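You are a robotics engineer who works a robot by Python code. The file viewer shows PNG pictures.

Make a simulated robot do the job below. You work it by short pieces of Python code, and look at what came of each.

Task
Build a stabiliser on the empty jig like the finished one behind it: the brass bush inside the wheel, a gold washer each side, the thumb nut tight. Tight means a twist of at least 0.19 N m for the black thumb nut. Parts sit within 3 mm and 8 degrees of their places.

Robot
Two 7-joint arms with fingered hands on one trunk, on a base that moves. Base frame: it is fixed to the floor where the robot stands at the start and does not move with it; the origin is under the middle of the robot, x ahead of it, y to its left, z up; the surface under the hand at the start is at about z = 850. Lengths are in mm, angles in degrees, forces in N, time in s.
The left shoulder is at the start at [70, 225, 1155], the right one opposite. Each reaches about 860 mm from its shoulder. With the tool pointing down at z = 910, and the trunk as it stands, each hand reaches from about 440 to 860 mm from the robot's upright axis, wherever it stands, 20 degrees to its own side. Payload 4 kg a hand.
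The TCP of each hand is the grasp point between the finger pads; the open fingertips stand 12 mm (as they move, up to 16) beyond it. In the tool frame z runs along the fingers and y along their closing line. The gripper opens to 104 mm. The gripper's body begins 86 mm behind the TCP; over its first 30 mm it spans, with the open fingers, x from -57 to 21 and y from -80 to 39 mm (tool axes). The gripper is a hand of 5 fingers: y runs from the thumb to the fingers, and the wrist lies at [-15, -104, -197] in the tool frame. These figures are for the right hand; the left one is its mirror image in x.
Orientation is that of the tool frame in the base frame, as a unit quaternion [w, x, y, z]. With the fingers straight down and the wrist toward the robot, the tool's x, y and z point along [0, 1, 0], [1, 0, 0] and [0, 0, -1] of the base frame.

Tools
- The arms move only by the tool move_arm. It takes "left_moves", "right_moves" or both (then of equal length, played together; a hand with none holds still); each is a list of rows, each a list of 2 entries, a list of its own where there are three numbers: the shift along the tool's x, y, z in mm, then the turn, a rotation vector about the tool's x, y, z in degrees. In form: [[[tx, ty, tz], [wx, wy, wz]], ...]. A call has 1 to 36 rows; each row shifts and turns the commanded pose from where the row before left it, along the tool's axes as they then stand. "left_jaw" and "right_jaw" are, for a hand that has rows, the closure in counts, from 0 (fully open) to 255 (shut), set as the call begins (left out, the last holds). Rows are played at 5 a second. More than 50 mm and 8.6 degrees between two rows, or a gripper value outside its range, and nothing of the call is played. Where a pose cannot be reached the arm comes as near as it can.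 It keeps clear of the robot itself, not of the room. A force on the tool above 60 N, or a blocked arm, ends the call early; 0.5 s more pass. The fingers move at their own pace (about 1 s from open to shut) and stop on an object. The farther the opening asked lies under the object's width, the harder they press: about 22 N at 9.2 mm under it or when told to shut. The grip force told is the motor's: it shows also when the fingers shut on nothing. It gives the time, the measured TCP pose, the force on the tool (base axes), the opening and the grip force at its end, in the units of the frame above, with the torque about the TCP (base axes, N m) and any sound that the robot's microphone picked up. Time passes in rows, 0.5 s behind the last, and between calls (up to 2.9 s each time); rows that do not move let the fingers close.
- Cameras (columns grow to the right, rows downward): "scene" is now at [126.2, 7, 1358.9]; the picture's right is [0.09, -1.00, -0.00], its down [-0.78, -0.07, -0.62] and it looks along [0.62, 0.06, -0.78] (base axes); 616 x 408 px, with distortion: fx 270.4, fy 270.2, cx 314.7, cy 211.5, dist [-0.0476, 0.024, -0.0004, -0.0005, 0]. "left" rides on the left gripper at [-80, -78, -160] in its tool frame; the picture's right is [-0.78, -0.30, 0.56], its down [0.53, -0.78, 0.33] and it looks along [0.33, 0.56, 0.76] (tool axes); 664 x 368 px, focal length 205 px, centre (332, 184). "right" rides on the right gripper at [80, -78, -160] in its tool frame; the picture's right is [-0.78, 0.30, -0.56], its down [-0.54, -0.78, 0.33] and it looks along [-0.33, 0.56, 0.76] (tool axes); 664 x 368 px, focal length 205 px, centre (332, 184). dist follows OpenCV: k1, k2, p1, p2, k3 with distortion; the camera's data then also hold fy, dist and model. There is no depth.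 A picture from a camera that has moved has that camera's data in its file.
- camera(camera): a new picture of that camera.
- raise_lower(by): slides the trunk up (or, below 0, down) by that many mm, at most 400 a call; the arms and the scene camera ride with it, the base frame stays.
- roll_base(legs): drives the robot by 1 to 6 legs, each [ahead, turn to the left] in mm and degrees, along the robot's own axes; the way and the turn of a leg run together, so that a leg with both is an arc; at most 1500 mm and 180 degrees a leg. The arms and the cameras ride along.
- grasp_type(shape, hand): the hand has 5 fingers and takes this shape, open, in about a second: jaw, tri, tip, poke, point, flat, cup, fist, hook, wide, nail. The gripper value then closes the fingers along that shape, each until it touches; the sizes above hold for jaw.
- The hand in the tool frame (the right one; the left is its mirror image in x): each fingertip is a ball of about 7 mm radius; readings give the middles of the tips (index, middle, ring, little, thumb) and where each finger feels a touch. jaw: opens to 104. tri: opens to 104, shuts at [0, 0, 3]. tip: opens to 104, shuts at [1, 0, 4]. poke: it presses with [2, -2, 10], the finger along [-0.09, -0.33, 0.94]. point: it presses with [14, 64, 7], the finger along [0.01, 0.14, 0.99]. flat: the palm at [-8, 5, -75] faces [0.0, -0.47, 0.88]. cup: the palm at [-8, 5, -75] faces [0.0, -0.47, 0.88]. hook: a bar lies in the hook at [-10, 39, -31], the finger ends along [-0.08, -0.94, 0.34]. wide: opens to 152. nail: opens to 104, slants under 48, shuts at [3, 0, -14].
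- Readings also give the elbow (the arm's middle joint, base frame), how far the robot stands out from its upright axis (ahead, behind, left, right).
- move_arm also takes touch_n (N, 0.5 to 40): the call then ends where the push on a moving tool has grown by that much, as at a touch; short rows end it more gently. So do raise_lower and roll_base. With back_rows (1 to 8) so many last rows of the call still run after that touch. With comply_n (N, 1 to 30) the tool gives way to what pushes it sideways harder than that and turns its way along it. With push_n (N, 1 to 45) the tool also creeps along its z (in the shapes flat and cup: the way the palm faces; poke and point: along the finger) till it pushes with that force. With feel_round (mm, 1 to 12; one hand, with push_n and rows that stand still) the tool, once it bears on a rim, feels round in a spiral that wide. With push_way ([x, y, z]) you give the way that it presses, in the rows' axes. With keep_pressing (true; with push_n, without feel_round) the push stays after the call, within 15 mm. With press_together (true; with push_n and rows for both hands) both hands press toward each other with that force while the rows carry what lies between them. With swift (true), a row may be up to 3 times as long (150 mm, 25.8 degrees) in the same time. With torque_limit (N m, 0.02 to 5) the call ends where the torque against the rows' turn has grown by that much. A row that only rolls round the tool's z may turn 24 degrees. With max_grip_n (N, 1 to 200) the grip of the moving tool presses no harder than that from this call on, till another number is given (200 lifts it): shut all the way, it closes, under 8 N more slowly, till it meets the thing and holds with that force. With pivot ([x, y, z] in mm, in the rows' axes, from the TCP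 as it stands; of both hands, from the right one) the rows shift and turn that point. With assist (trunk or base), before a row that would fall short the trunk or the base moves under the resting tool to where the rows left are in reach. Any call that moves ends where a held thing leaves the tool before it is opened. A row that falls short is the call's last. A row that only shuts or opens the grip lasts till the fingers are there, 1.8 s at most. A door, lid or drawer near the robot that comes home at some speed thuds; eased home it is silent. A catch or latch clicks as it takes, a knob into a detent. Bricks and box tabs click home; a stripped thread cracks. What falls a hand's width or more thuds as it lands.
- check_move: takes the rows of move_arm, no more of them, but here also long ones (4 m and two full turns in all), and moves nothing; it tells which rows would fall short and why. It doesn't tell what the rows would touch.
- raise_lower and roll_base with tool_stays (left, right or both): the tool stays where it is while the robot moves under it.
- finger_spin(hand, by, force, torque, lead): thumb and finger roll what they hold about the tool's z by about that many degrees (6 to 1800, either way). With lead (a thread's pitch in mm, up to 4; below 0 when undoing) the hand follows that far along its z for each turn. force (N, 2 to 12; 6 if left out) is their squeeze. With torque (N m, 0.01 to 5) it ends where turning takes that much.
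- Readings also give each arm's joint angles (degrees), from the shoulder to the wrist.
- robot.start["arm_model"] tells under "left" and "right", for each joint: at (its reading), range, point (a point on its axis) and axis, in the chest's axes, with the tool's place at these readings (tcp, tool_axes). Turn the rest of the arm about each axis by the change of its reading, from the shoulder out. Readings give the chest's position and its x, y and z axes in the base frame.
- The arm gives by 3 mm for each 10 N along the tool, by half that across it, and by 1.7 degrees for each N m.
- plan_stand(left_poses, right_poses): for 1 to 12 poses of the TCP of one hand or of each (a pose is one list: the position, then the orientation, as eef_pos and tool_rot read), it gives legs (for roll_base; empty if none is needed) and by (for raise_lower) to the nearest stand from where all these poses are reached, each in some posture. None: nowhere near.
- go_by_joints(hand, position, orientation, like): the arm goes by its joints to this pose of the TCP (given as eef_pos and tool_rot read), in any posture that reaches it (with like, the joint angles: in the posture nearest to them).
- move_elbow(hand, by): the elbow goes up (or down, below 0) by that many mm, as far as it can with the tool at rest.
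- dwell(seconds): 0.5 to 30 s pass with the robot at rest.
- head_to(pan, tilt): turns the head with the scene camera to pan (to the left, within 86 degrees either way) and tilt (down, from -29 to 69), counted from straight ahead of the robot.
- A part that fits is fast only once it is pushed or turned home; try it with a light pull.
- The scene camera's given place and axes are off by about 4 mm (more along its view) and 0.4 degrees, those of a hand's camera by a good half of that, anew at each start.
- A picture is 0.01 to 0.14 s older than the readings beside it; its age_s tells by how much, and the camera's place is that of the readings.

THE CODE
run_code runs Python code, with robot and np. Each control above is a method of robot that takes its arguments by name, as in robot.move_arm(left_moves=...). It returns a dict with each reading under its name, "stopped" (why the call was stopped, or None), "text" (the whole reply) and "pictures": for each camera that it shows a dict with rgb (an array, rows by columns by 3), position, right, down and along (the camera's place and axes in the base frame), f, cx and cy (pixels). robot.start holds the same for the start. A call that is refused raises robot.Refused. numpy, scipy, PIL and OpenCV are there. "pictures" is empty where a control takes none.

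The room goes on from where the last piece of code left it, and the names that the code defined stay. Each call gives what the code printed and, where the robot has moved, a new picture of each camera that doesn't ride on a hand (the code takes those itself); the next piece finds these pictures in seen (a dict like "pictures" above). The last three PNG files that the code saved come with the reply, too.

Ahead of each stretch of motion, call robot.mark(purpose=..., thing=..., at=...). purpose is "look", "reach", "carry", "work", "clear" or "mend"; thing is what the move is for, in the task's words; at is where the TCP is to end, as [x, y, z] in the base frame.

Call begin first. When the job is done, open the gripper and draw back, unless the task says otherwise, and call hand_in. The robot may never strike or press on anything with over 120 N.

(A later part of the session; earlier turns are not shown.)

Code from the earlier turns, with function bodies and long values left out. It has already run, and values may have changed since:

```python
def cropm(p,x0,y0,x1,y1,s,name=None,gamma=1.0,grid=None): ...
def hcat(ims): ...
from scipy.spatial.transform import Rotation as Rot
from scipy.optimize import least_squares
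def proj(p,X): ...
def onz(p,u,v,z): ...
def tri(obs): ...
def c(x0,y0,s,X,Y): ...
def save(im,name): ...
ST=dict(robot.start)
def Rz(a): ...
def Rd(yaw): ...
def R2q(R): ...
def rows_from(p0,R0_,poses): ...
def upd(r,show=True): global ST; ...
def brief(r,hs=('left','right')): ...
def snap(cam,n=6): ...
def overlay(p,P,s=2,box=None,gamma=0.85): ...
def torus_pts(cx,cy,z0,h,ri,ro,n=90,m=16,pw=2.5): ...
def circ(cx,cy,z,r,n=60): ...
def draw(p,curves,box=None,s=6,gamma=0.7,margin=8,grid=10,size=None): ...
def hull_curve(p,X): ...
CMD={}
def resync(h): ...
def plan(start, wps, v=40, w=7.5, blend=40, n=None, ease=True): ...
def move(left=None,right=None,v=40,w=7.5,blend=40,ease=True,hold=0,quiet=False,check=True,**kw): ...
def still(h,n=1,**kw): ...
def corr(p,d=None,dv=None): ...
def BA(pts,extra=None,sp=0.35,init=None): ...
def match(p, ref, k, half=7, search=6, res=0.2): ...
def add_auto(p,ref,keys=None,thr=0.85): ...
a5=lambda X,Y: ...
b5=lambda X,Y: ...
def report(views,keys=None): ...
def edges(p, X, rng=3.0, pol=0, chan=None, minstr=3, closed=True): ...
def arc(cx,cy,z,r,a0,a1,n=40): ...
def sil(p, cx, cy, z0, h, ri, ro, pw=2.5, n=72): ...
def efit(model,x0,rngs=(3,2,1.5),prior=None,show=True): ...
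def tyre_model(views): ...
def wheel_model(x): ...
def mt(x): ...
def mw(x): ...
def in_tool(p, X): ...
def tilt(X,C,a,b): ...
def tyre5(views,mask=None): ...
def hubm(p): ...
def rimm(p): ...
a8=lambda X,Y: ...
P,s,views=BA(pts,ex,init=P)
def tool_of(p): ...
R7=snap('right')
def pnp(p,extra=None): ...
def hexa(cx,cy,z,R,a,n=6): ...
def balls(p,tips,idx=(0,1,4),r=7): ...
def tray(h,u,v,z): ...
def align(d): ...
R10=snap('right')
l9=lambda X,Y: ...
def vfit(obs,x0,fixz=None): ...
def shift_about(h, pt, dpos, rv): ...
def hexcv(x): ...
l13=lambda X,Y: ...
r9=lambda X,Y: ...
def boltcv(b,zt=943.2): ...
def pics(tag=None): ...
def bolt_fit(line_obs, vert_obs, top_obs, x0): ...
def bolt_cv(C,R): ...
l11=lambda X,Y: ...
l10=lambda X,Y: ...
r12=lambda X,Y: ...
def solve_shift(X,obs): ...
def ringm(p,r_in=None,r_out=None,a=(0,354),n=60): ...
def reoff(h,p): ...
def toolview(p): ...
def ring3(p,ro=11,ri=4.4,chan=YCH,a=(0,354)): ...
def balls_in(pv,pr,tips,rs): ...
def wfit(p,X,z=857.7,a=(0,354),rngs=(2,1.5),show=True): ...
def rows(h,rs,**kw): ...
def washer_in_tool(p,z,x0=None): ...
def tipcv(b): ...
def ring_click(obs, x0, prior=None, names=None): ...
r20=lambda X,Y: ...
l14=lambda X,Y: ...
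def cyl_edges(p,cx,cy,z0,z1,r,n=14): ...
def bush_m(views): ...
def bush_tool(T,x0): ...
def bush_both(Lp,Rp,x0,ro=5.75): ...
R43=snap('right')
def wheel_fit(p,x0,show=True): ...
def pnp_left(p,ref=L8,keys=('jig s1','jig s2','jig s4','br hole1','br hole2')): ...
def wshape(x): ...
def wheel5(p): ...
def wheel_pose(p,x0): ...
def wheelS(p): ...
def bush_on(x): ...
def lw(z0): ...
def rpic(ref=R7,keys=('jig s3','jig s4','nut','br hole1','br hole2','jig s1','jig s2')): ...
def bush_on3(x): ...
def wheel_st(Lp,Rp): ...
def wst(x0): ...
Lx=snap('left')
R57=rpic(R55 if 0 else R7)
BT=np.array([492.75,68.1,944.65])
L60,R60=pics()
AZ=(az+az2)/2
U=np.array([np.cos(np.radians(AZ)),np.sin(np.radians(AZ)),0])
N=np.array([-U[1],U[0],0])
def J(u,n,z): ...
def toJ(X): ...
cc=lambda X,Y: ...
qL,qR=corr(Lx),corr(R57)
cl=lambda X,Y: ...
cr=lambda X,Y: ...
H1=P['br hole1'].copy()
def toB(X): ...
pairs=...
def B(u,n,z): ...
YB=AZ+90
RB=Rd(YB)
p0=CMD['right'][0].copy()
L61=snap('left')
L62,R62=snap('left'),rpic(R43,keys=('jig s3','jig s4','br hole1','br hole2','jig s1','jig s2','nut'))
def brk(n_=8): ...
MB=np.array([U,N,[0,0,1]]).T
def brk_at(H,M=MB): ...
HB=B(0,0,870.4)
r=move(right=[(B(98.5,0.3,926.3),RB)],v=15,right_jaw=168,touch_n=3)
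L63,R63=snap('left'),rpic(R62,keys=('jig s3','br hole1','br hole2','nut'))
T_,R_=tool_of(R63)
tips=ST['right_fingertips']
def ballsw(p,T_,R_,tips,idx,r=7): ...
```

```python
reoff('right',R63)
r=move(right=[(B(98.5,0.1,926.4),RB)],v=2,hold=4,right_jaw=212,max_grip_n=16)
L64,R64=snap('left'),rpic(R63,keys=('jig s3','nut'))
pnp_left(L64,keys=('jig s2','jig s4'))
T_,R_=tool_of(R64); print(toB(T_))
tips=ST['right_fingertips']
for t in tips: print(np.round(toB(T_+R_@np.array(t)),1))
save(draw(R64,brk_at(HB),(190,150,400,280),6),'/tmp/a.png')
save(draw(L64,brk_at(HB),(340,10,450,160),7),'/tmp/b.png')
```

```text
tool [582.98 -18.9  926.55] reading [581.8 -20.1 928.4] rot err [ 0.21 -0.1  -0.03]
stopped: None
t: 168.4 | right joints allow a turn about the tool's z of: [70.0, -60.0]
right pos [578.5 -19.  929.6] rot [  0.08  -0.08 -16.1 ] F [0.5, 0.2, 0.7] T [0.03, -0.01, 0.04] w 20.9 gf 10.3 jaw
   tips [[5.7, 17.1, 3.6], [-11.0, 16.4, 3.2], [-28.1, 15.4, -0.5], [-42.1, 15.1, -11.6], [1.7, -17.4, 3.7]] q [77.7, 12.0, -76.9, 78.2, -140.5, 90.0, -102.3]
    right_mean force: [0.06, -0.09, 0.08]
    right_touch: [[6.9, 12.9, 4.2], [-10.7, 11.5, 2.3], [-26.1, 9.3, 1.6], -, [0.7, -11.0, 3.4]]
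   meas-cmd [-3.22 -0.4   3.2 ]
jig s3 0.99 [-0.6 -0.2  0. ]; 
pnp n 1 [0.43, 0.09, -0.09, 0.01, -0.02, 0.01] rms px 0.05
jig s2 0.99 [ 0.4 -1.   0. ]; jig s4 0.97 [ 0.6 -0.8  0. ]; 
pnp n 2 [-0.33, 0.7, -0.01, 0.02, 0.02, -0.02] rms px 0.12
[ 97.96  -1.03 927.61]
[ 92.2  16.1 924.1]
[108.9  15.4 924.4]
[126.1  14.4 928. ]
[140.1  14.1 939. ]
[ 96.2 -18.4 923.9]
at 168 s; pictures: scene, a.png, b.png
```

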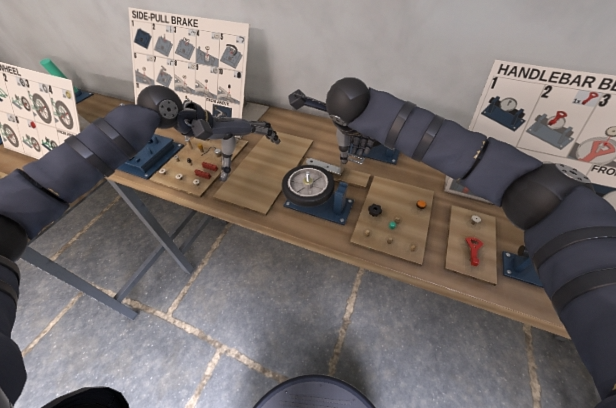

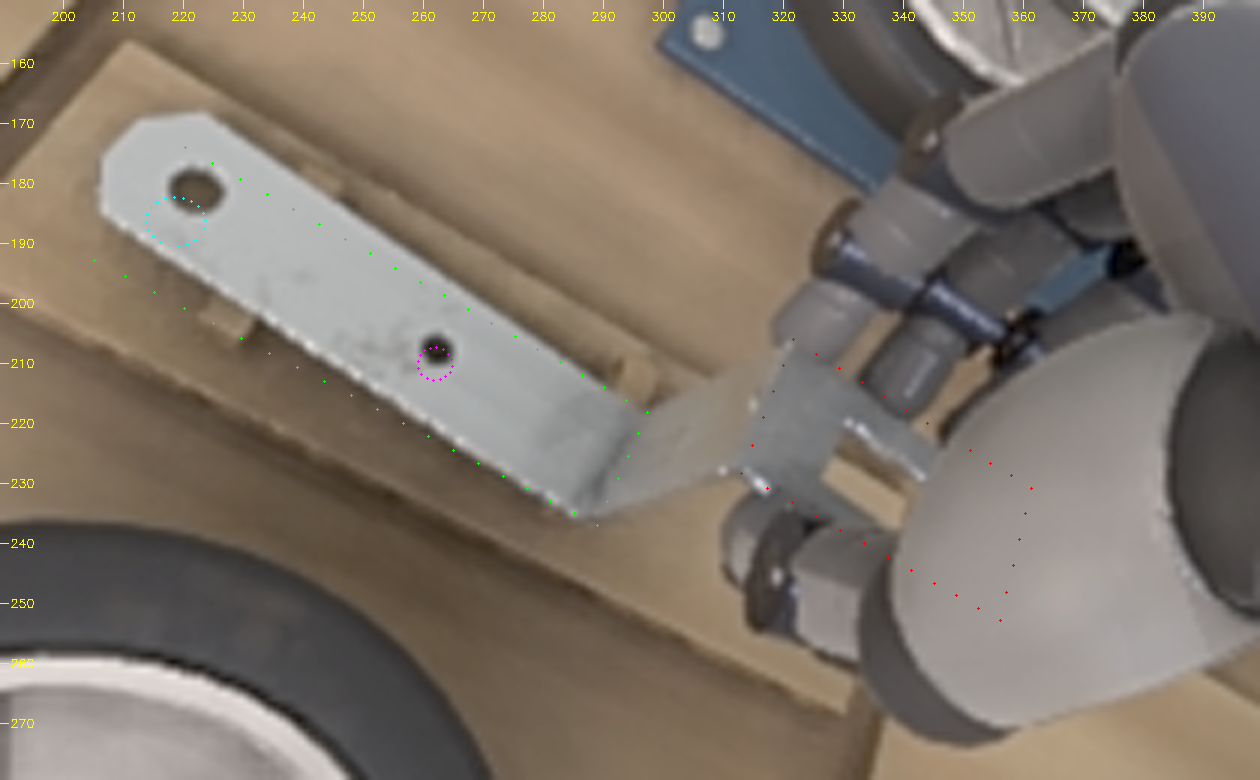

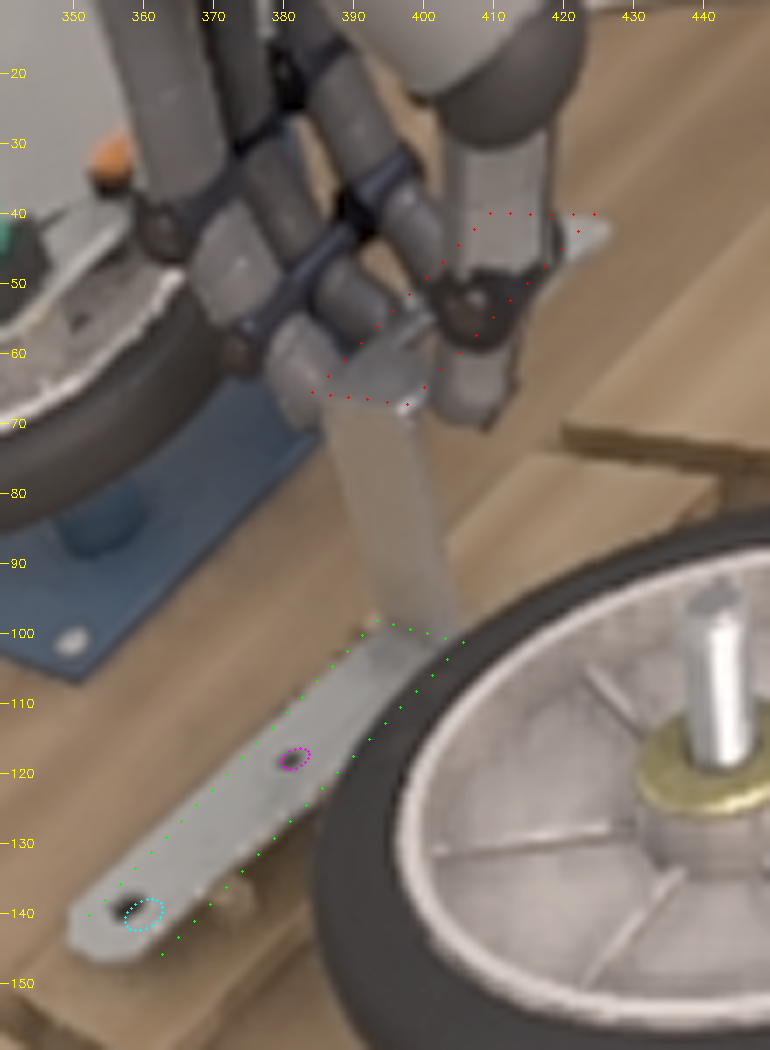

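```python
reoff('right',R64)
robot.mark(purpose='carry',thing='bracket',at=J(98,0.5,980).tolist())
r=move(right=[(CMD['right'][0]+[0,0,30],RB)],v=8)
L65,R65=snap('left'),rpic(R63,keys=('jig s3','nut'))
pnp_left(L65,keys=('jig s2','jig s4'))
T_,R_=tool_of(R65); print(toB(T_))
save(draw(R65,brk_at(HB+[0,0,30]),(190,150,400,280),6),'/tmp/a.png')
save(draw(L65,brk_at(HB+[0,0,30]),(330,0,450,160),7),'/tmp/b.png')
```

```text
tool [580.78 -17.77 927.61] reading [578.5 -19.  929.6] rot err [ 0.31 -0.24  0.03]
stopped: None
t: 170.1 | right joints allow a turn about the tool's z of: [70.0, -60.0]
right pos [580.9 -19.  958.4] rot [  0.08  -0.08 -16.1 ] F [-0.2, 0.8, -0.8] T [-0.02, 0.05, 0.0] w 20.5 gf 7.4 jaw
   tips [[5.7, 17.1, 3.6], [-10.3, 17.1, 3.8], [-27.5, 15.3, 0.1], [-41.5, 13.7, -11.3], [0.3, -17.4, 3.5]] q [80.5, 12.0, -75.7, 78.6, -138.2, 92.3, -103.4]
    right_touch: [[5.8, 12.1, 3.7], [-10.1, 10.5, 3.7], [-26.9, 10.5, 0.7], -, [-0.7, -11.9, 3.6]]
   meas-cmd [ 0.12 -1.23  0.79]
jig s3 0.99 [0.2 0.4 0. ]; 
pnp n 1 [-0.12, -0.21, 0.1, -0.01, 0.01, -0.0] rms px 0.04
jig s2 0.99 [ 0.4 -1.   0. ]; jig s4 0.97 [ 0.8 -0.8  0. ]; 
pnp n 2 [-0.38, 0.74, 0.04, 0.02, 0.02, -0.04] rms px 0.16
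[ 98.82  -0.86 956.86]
at 170 s; pictures: scene, a.png, b.png
```

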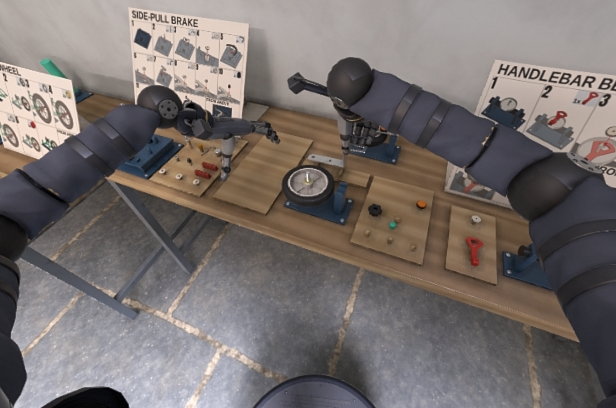

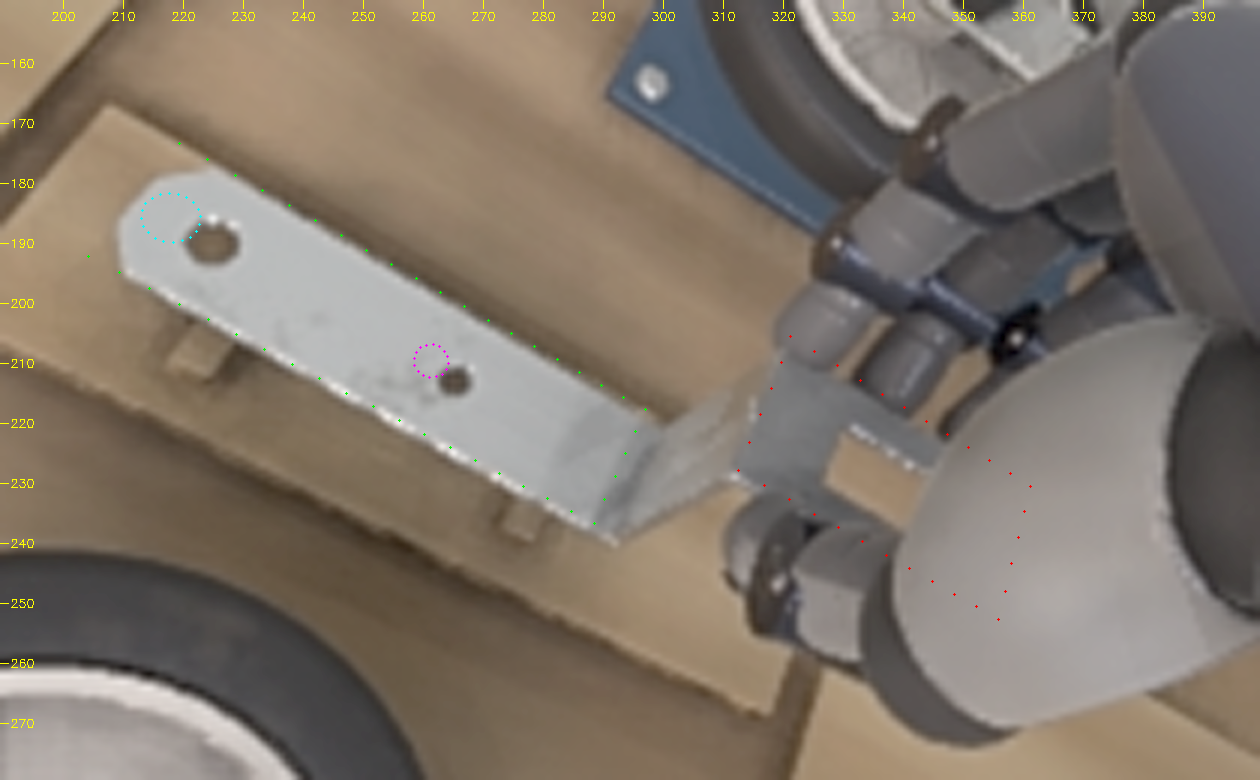

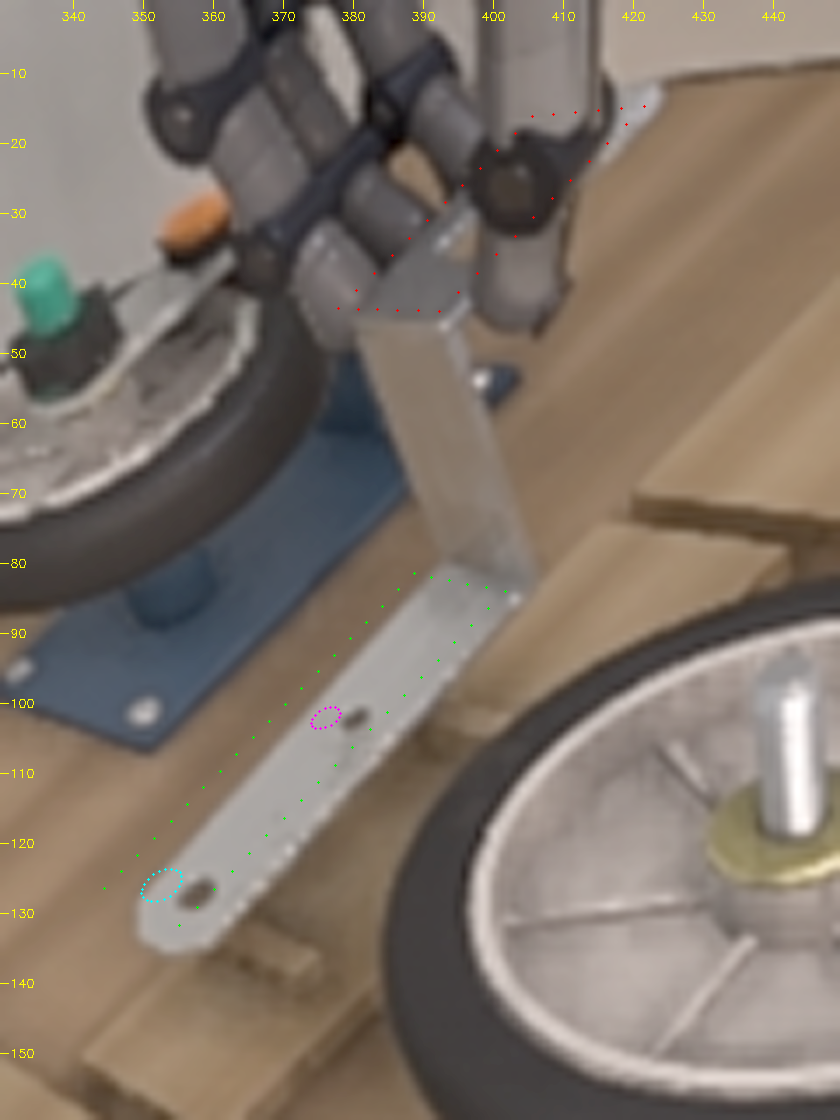

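```python
def bpose(x): return np.array(x[:3]),MB@Rot.from_rotvec(np.radians(x[3:6])).as_matrix()
KP={'h1':(0,0,-0.7),'h2':(48.1,0,-0.8),'tn':(88,-12,55),'tf':(88,12,55),'en':(140.3,-12,55),'sn':(102.3,-5,55),'sf':(102.3,5,55)}
def bclick(obs,x0):
    def f(x):
        H,M=bpose(x); return np.concatenate([proj(corr(p),H+M@np.array(KP[k]))[0]-np.array(uv) for p,k,uv in obs])
    s=least_squares(f,x0,loss='soft_l1',f_scale=0.5); print('click fit',np.round(s.x,2).tolist(),np.round(s.fun,1)); return s.x
cr=lambda X,Y:c(190,150,6,X,Y); cl=lambda X,Y:c(330,0,7,X,Y)
xb=bclick([(R65,'h1',cr(212,243)),(R65,'h2',cr(454,381)),(R65,'tn',cr(735,476)),(R65,'sn',cr(828,470)),(R65,'sf',cr(850,425)),(L65,'h1',cl(196,894)),(L65,'h2',cl(356,718)),(L65,'tn',cl(452,326)),(L65,'tf',cl(358,318)),(L65,'en',cl(662,88))],[*(HB+[0,0,25]),0,0,0])
H,M=bpose(xb); print(toB(H))
T_,R_=tool_of(R65); Ht=R_.T@(H-T_); Mt=R_.T@M; print('in tool',Ht)
R65b=snap('right'); 
save(draw(R65,brk_at(H,M),(190,150,400,280),6),'/tmp/a.png')
save(draw(L65,brk_at(H,M),(330,0,450,160),7),'/tmp/b.png')
R65b['dv']=R65['dv']
save(draw(R65b,brk_at(H,M),(190,150,400,280),6),'/tmp/c.png')
r=upd(robot.dwell(seconds=0.5)) if 0 else None
```

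```text
click fit [610.35, 68.52, 889.96, -0.94, -5.06, -2.95] [ 0.2  0.2  0.3  0.3  0.1  0.   0.1  2.  -0.1  0.5 -0.2  0.2 -0.3  0.5 -0.7 -0.4 -0.9 -0.1 -0.5  0.3]
[  6.86   3.54 889.96]
in tool [91.62  4.28 67.38]
at 170 s; pictures: a.png, b.png, c.png
```

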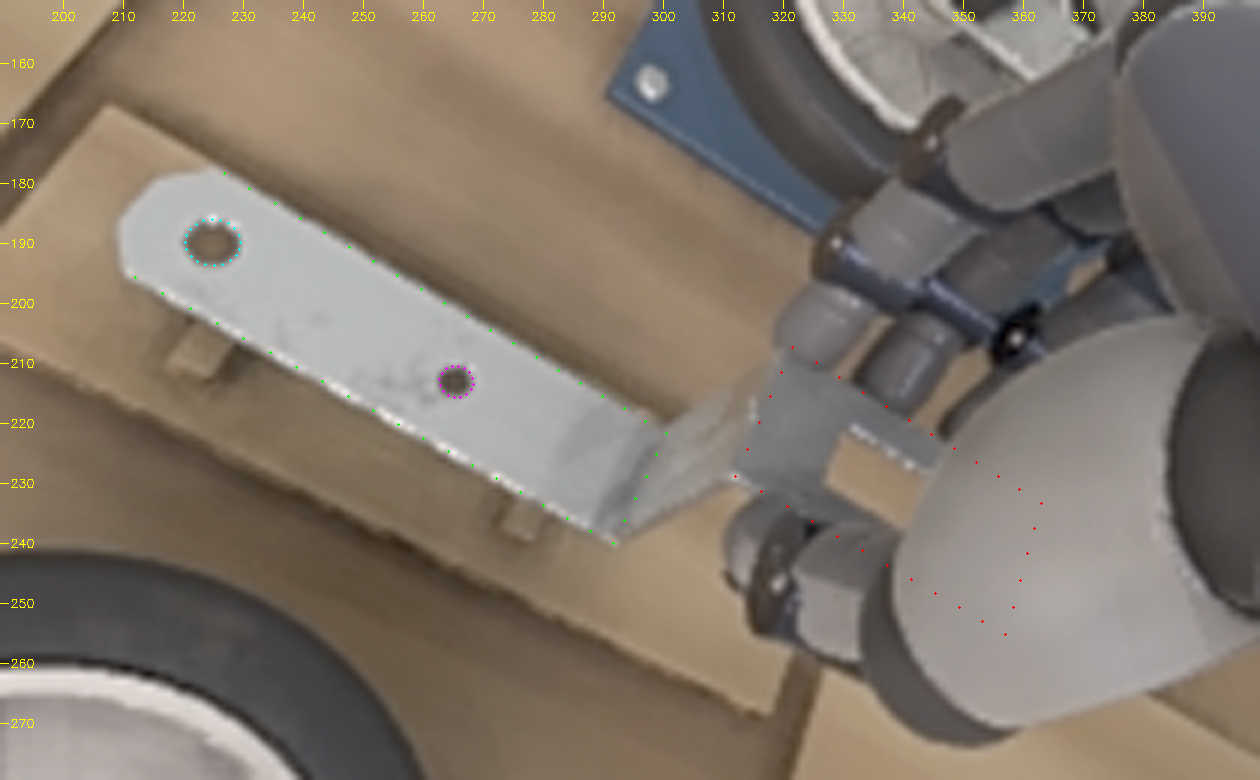

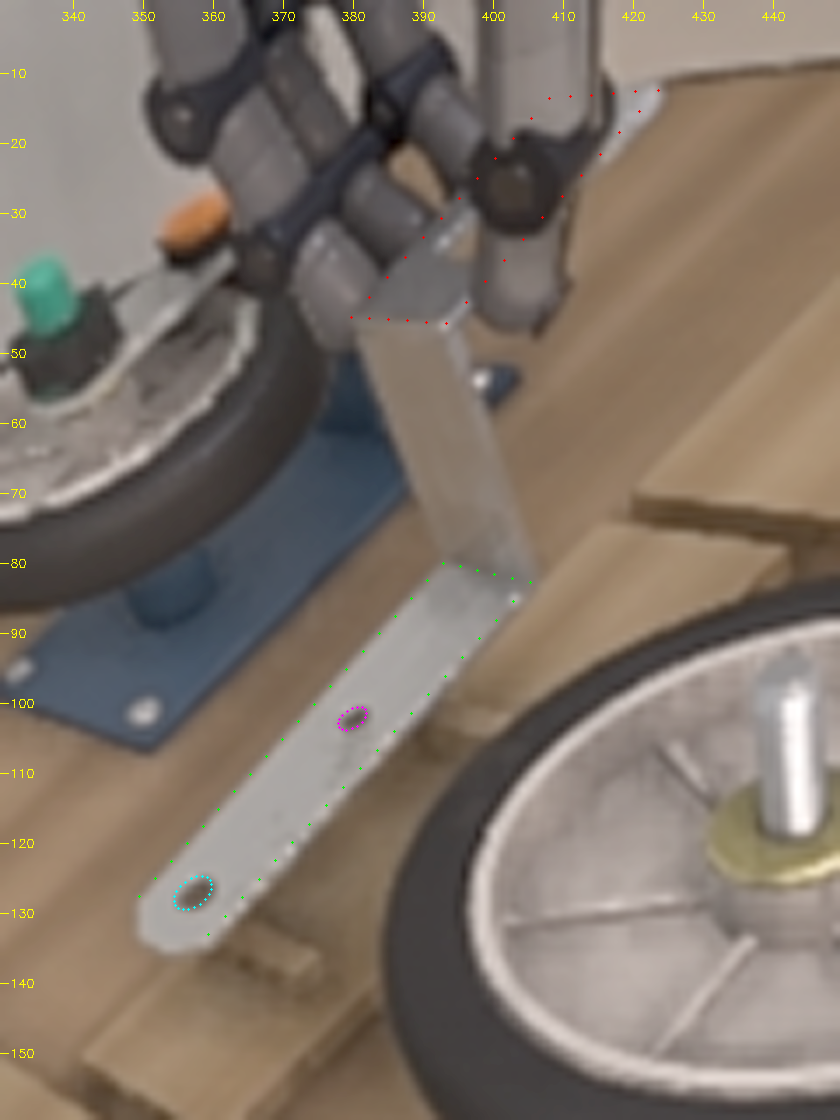

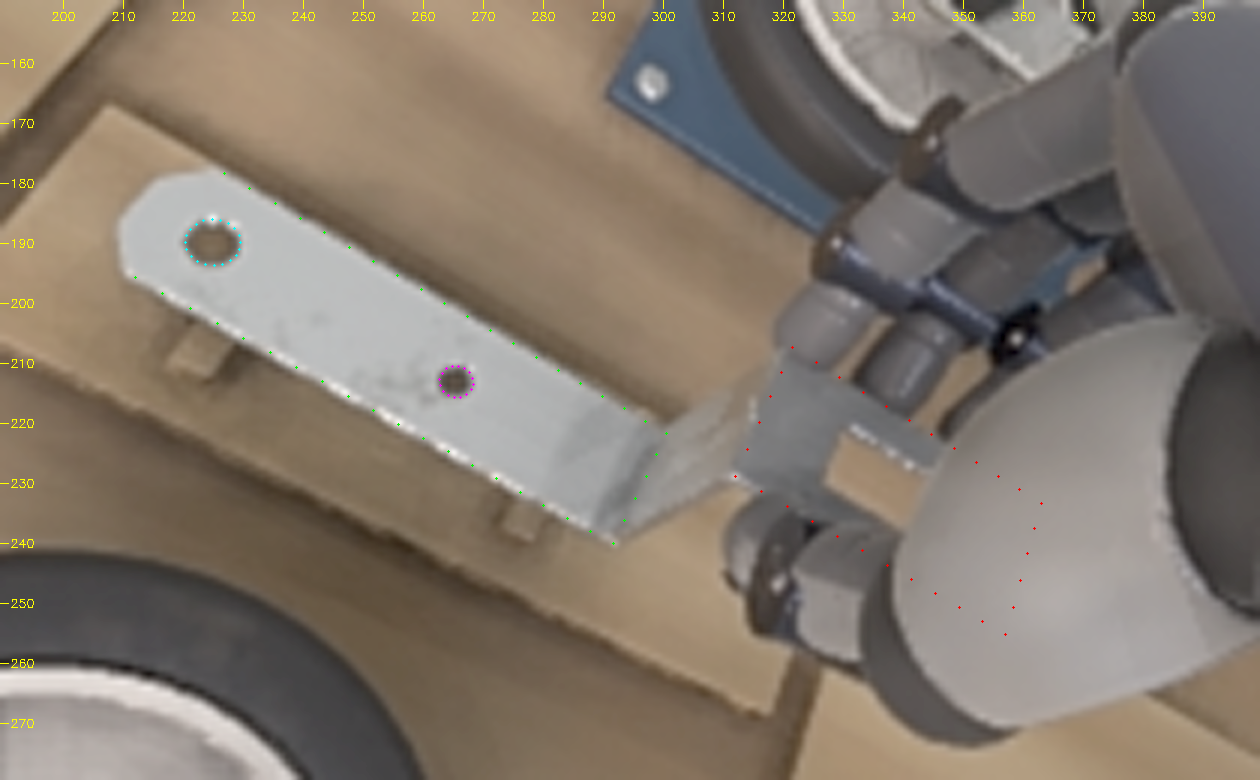

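```python
reoff('right',R65)
MG=MB@Rz(0.3)
def hand_for(Hg,Mg=None):
    Mg=MG if Mg is None else Mg
    R=Mg@Mt.T; return np.array(Hg,float)-R@Ht,R
w1=hand_for(B(0,-5,948)); w2=hand_for(J(3,45,964)); w3=hand_for([BT[0],BT[1],956.])
print(w1[0],w2[0],w3[0])
r=move(right=[w1,w2,w3],v=18,blend=25)
L66,R66=snap('left'),rpic(R62,keys=('jig s3','nut','jig s4','jig s2'))
pnp_left(L66,keys=('jig s2','jig s4'))
T_,R_=tool_of(R66); H,M=T_+R_@Ht,R_@Mt; print(toJ(H),np.degrees(Rot.from_matrix(MB.T@M).as_rotvec()))
seg=lambda a,b,k=8:np.linspace(a,b,k)
post=np.vstack([seg(J(70,n,926),J(88,n,926)) for n in (-17,-12.9,13.9,18)])
save(draw(R66,brk_at(H,M)+[circ(*BT,3.2,20),post],(190,150,400,280),6),'/tmp/a.png')
save(draw(L66,brk_at(H,M)+[circ(*BT,3.2,20),post],(410,0,560,130),7),'/tmp/b.png')
```

```text
tool [580.7  -18.65 956.86] reading [580.9 -19.  958.4] rot err [ 0.25 -0.19  0.01]
[ 577.02  -16.35 1006.48] [ 508.15  -41.04 1022.48] [ 465.73  -25.72 1014.48]
stopped: None
t: 173.2 | right joints allow a turn about the tool's z of: [290.0, -70.0]
right pos [ 465.2  -27.2 1015.6] rot [  5.12  -1.87 -12.99] F [0.0, -0.4, -0.9] T [0.0, 0.02, -0.02] w 19.6 gf 4.8 jaw
   tips [[5.7, 17.1, 3.6], [-11.1, 14.9, 3.1], [-28.2, 15.1, -0.8], [-42.2, 14.7, -11.3], [-1.6, -17.2, 2.6]] q [86.0, 23.0, -76.1, 109.7, -128.8, 101.8, -87.6]
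    right_touch: [[5.9, 12.9, 4.3], [-7.9, 13.9, -2.0], -, -, [0.5, -10.9, 1.6]]
   meas-cmd [-0.53 -1.48  1.12]

Traceback (most recent call last):
  File "code84", line 3, in rpic
    R=snap('right'); add_auto(R,ref,keys=[k for k in keys],thr=0.85); pnp(R); return R
                                                                      ~~~^^^
  File "code28", line 18, in pnp
    s=least_squares(lambda d:np.concatenate([((proj(corr(p,dv=d),X)-uv)/0.3).ravel(),d/SV]),np.zeros(6),loss='soft_l1')
  File "code28", line 18, in <lambda>
    s=least_squares(lambda d:np.concatenate([((proj(corr(p,dv=d),X)-uv)/0.3).ravel(),d/SV]),np.zeros(6),loss='soft_l1')
                                               ~~~~^^^^^^^^^^^^^^^^
  File "code6", line 12, in proj
    X=np.atleast_2d(np.array(X,float))-p['position']
      ~~~~~~~~~~~~~~~~~~~~~~~~~~~~~~~~^~~~~~~~~~~~~~
ValueError: operands could not be broadcast together with shapes (1,0) (3,)
at 173 s; pictures: scene
```

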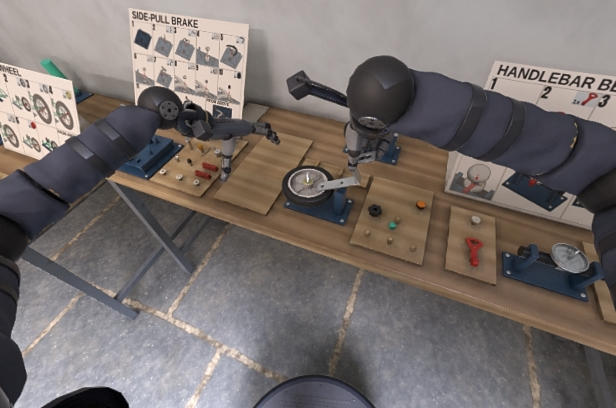

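```python
L66,R66,S66=snap('left'),snap('right'),snap('scene')
pnp_left(L66,keys=('jig s2','jig s4'))
save(overlay(R66,P,2),'/tmp/a.png'); save(cropm(L66,380,0,600,170,6,None,0.8,10),'/tmp/b.png'); save(cropm(S66,270,120,400,230,9,None,0.8,10),'/tmp/c.png')
```

```text
jig s2 0.99 [ 0.4 -1.   0. ]; jig s4 0.97 [ 0.8 -0.8  0. ]; 
pnp n 2 [-0.38, 0.74, 0.04, 0.02, 0.02, -0.04] rms px 0.16
at 173 s; pictures: a.png, b.png, c.png
```

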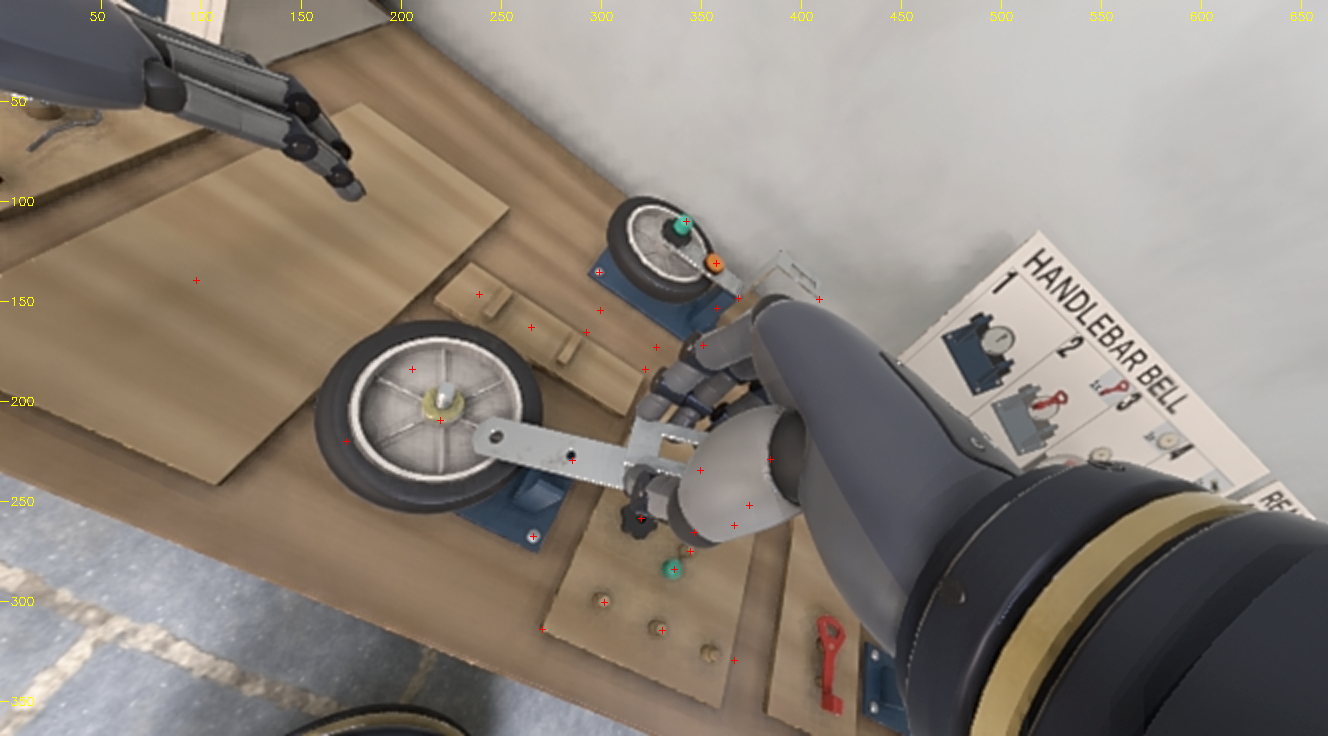

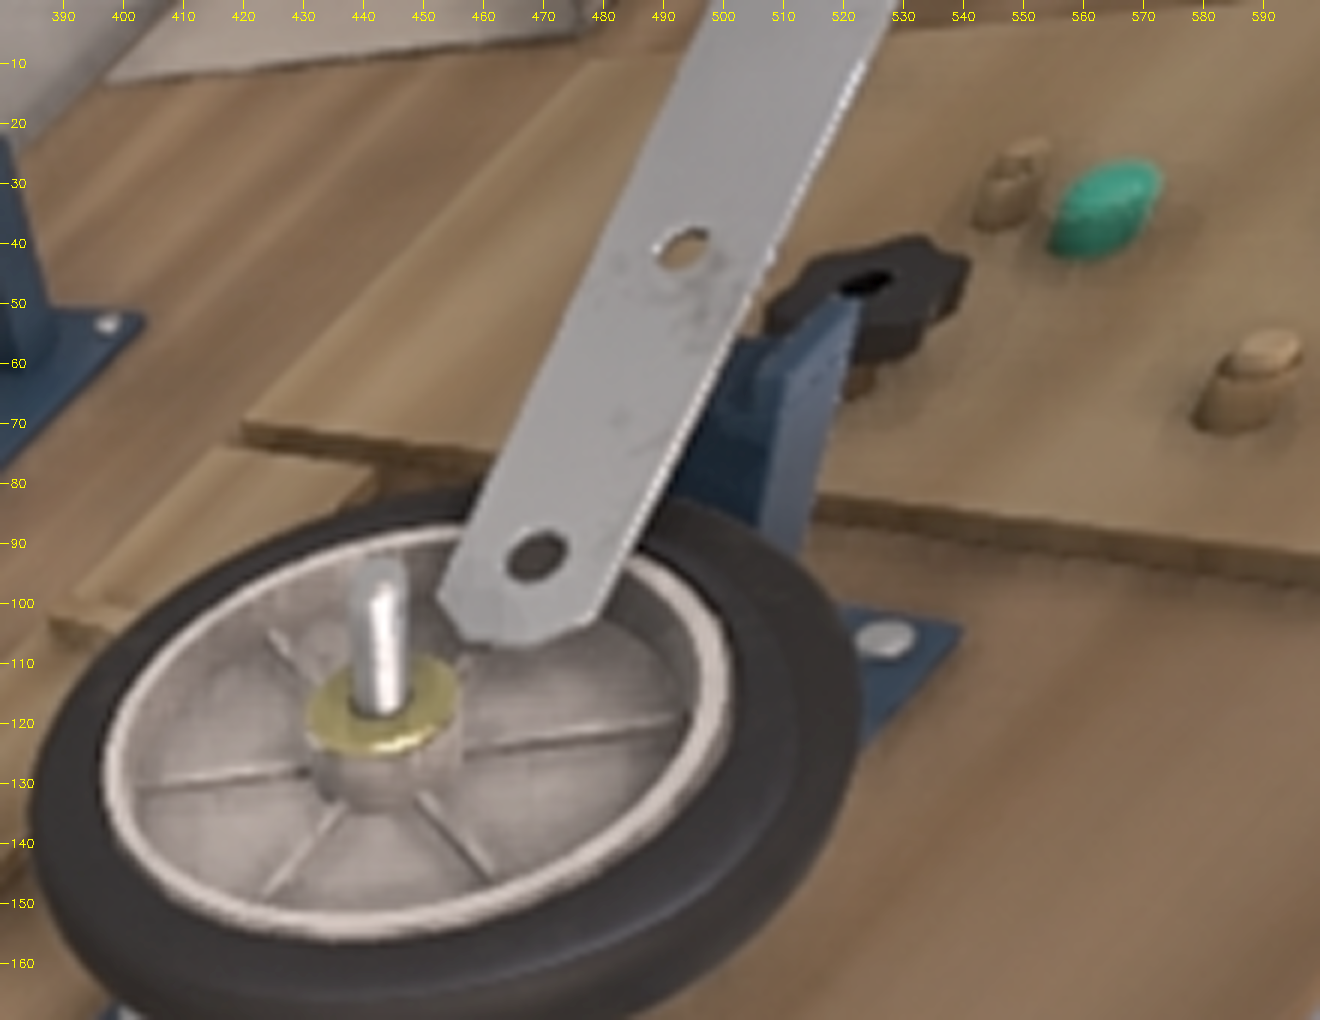

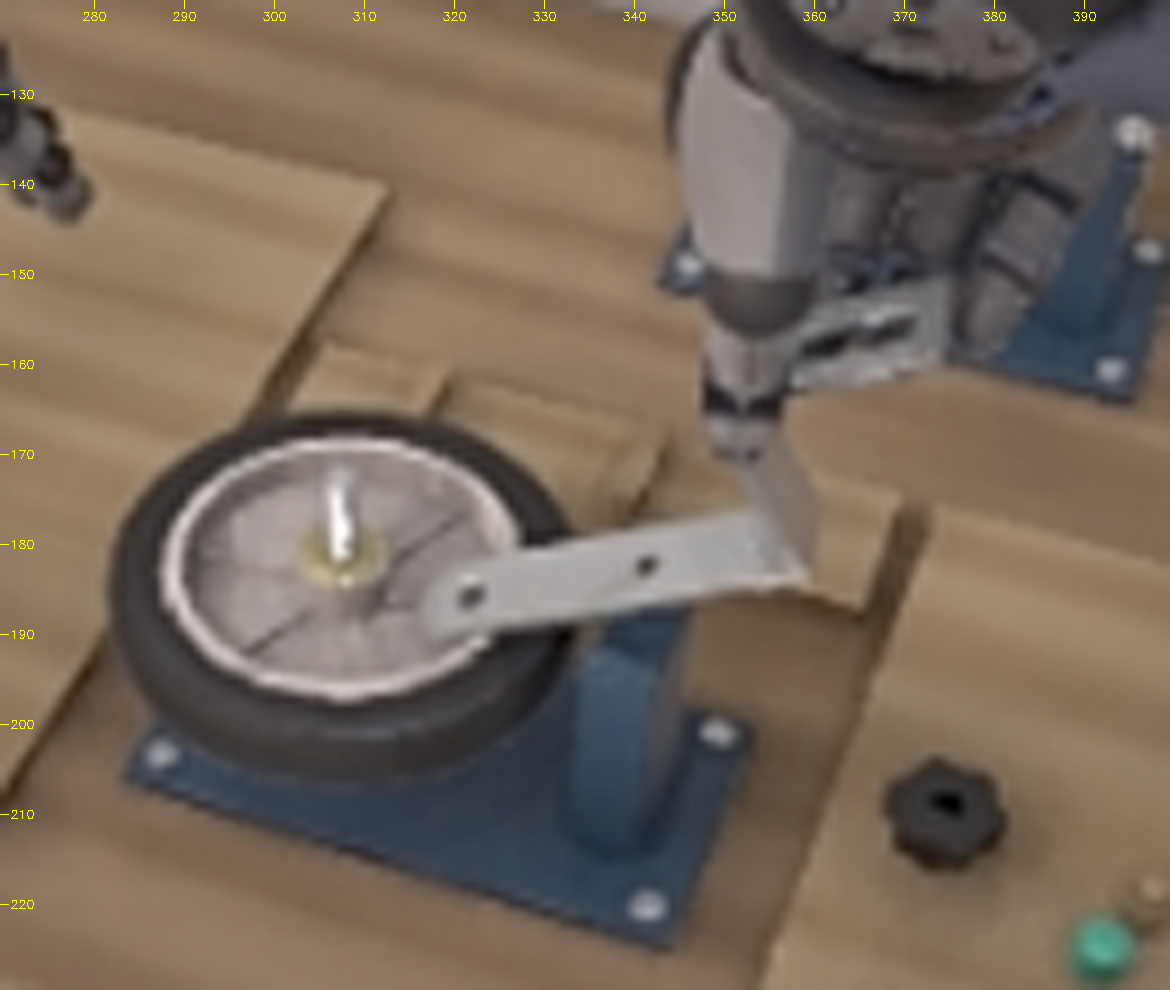

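```python
for k,uv in {'jig s4':(266.3,268.2)}.items(): pass
add_auto(R66,R10,keys=['jig s4'],thr=0.8); 
try: pnp(R66)
except Exception as e: print('no pnp')
cl=lambda X,Y:c(380,0,6,X,Y); cs=lambda X,Y:c(270,120,9,X,Y); cr=lambda X,Y:c(0,0,2,X,Y)
xb=bclick([(R66,'h1',cr(496,437)),(R66,'h2',cr(571,455)),(R66,'sf',cr(664,430)),(R66,'sn',cr(657,453)),(L66,'h1',cl(538,557)),(L66,'h2',cl(683,249)),(S66,'h1',cs(472,597)),(S66,'h2',cs(646,566)),(S66,'en',cs(950,362))],[*J(30,-10,925),0,-25,0])
H,M=bpose(xb); print(toJ(H))
T_,R_=tool_of(R66); print(toJ(T_))
for nm,q in dict(nose=(-12,0,-3),nose_n=(-6,-12,-3),nose_f=(-6,12,-3),u20=(20,-12,-3),u48=(48,-12,-3),heel=(91,0,-3),com=(69,0,17.6),top=(88,0,55),end=(140,0,55)).items(): print(nm,np.round(toJ(H+M@np.array(q)),1))
for t in ST['right_fingertips']: print('tip in bracket',np.round(M.T@(T_+R_@np.array(t)-H),1))
save(draw(R66,brk_at(H,M),(210,170,400,280),6),'/tmp/a.png')
save(draw(L66,brk_at(H,M),(410,0,560,130),7),'/tmp/b.png')
save(draw(S66,brk_at(H,M),(290,130,400,210),10),'/tmp/c.png')
```

```text
jig s4 0.98 [0.2 0.4 0. ]; 
pnp n 1 [-0.11, -0.22, 0.03, -0.02, 0.01, -0.0] rms px 0.04
click fit [481.31, 34.48, 918.55, 4.62, -26.77, 7.89] [-0.2  0.3 -0.1  0.4 -0.1  1.6  1.  -0.2 -0.3 -0.  -0.2  0.   0.   0.   0.3  0.  -0.5 -1.2]
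[ 35.47  -1.71 918.55]
[  98.83    0.59 1014.34]
nose [ 26.2  -2.7 910.4]
nose_n [ 33.3 -13.9 912.6]
nose_f [ 29.7   9.8 913.7]
u20 [ 56.3 -11.  924.4]
u48 [ 81.   -7.8 937.1]
heel [117.2   9.  957.2]
com [ 88.7   4.2 965.5]
top [  88.9    2.3 1007.4]
end [ 134.8    8.2 1031. ]
tip in bracket [94.3 14.6 55.8]
tip in bracket [108.6  10.8  47.4]
tip in bracket [125.1   9.3  41.7]
tip in bracket [142.5   7.7  43.2]
tip in bracket [ 98.4 -20.2  55. ]
at 173 s; pictures: a.png, b.png, c.png
```

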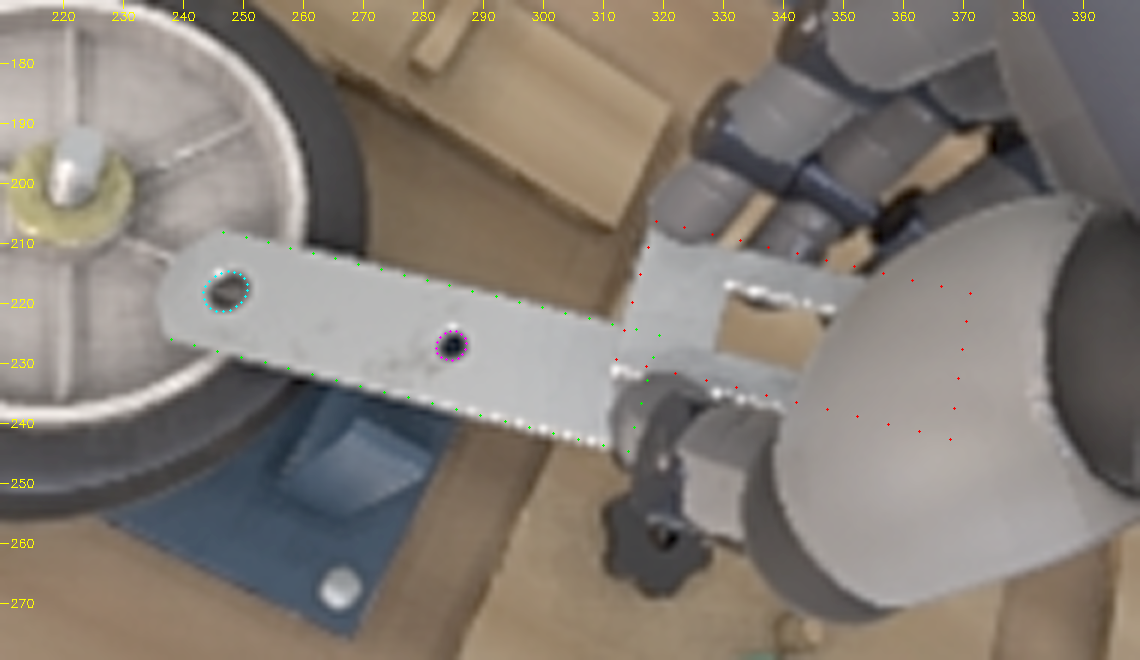

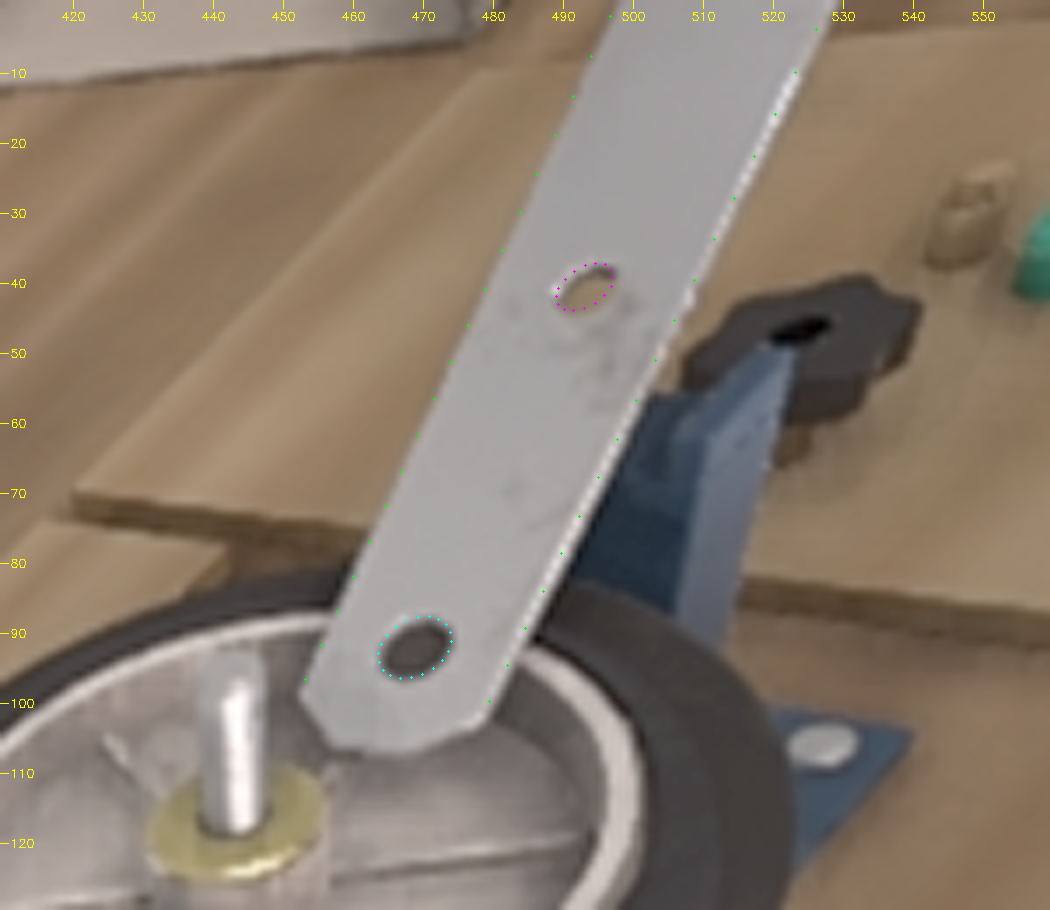

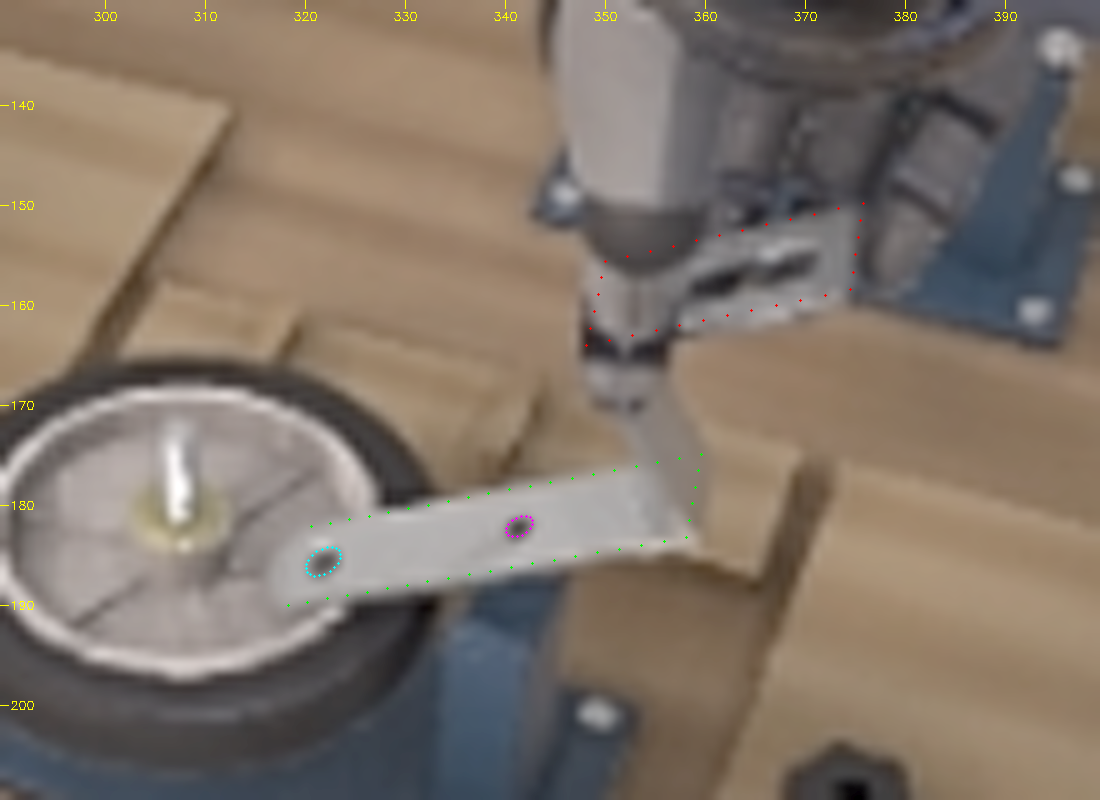

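```python
reoff('right',R66)
Ht=R_.T@(H-T_); Mt=R_.T@M
Ry=lambda a:Rot.from_euler('y',a,degrees=True).as_matrix()
HU=np.array([0,0,-3.])   # underside centre of hole 1
def hand_u(Pu,th,yaw=0.3):
    Mg=MB@Rz(yaw)@Ry(-th); return hand_for(np.array(Pu)-Mg@HU,Mg)
robot.mark(purpose='mend',thing='bracket',at=hand_u(J(0,0,962),27)[0].tolist())
w1=(CMD['right'][0]+[0,0,25]-3*U,CMD['right'][1]); w2=hand_u(J(22,0,960),27); w3=hand_u(J(0,0,962),27)
print(w1[0],w2[0],w3[0])
for th in (27,15,0):
    p_,Rr=hand_u(J(0,0,944 if th else 919.5),th); print(th,p_,robot.check_move(right_moves=rows_from(*CMD['right'],[(p_,Rr)]))['text'][:80])
r=move(right=[w1,w2,w3],v=8,w=2,blend=10)
def three():
    L,R,S=snap('left'),snap('right'),snap('scene'); pnp_left(L,keys=('jig s2','jig s4'))
    add_auto(R,R10,keys=['jig s4','jig s2'],thr=0.8); add_auto(R,R7,keys=['jig s3'],thr=0.9) if 0 else None
    try: pnp(R)
    except Exception: print('no pnp')
    return L,R,S
L67,R67,S67=three()
T_,R_=tool_of(R67); H,M=T_+R_@Ht,R_@Mt; print(toJ(H+M@HU),np.degrees(Rot.from_matrix(MB.T@M).as_rotvec()))
save(draw(R67,brk_at(H,M)+[circ(*BT,3.2,20)],(210,170,400,280),6),'/tmp/a.png')
save(draw(L67,brk_at(H,M)+[circ(*BT,3.2,20)],(410,0,560,130),7),'/tmp/b.png')
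save(draw(S67,brk_at(H,M),(290,120,400,200),10),'/tmp/c.png')
```

```text
tool [ 466.    -27.05 1014.34] reading [ 465.2  -27.2 1015.6] rot err [-0.01 -0.07 -0.18]
[ 466.83  -24.16 1039.34] [ 467.16  -11.61 1058.67] [ 473.24    9.53 1060.67]
27 [ 473.24    9.53 1042.67] every row is in reach
right fingertips at the last pose, as now bent (base frame
15 [ 468.04   -8.92 1027.69] every row is in reach
right fingertips at the last pose, as now bent (base frame
0 [462.91 -27.11 979.42] every row is in reach
right fingertips at the last pose, as now bent (base frame
stopped: stopped in row 12 (right hand): the held thing left the tool; the commanded pose is now the measured one
t: 176.0 | right joints allow a turn about the tool's z of: [280.0, -80.0] | stopped in row 12 (right hand): the held thing left the tool; the commanded pose is now the measured one
right pos [ 465.6  -10.4 1059.5] rot [  5.21   0.33 -20.86] F [-0.1, 0.2, -0.2] T [0.03, -0.01, 0.02] w 18.9 gf 0.0 jaw
   tips [[5.9, 15.9, 3.7], [-11.8, 15.8, 3.4], [-27.8, 16.2, 0.3], [-42.0, 18.2, -11.6], [-0.2, -16.0, 3.3]] q [100.4, 18.0, -83.0, 101.8, -114.6, 101.8, -78.5]
   meas-cmd [0. 0. 0.]
jig s2 0.99 [ 0.4 -1.   0. ]; jig s4 0.95 [ 1.  -0.6  0. ]; 
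pnp n 2 [-0.46, 0.78, 0.16, 0.01, 0.02, -0.05] rms px 0.24
jig s4 0.97 [1.2 1.2 0. ]; 
pnp n 1 [-0.63, -0.58, 0.09, -0.05, 0.05, -0.01] rms px 0.16
[ 19.82  -1.43 959.25] [  0.33 -27.1    0.75]
at 176 s; pictures: scene, a.png, b.png, c.png
```

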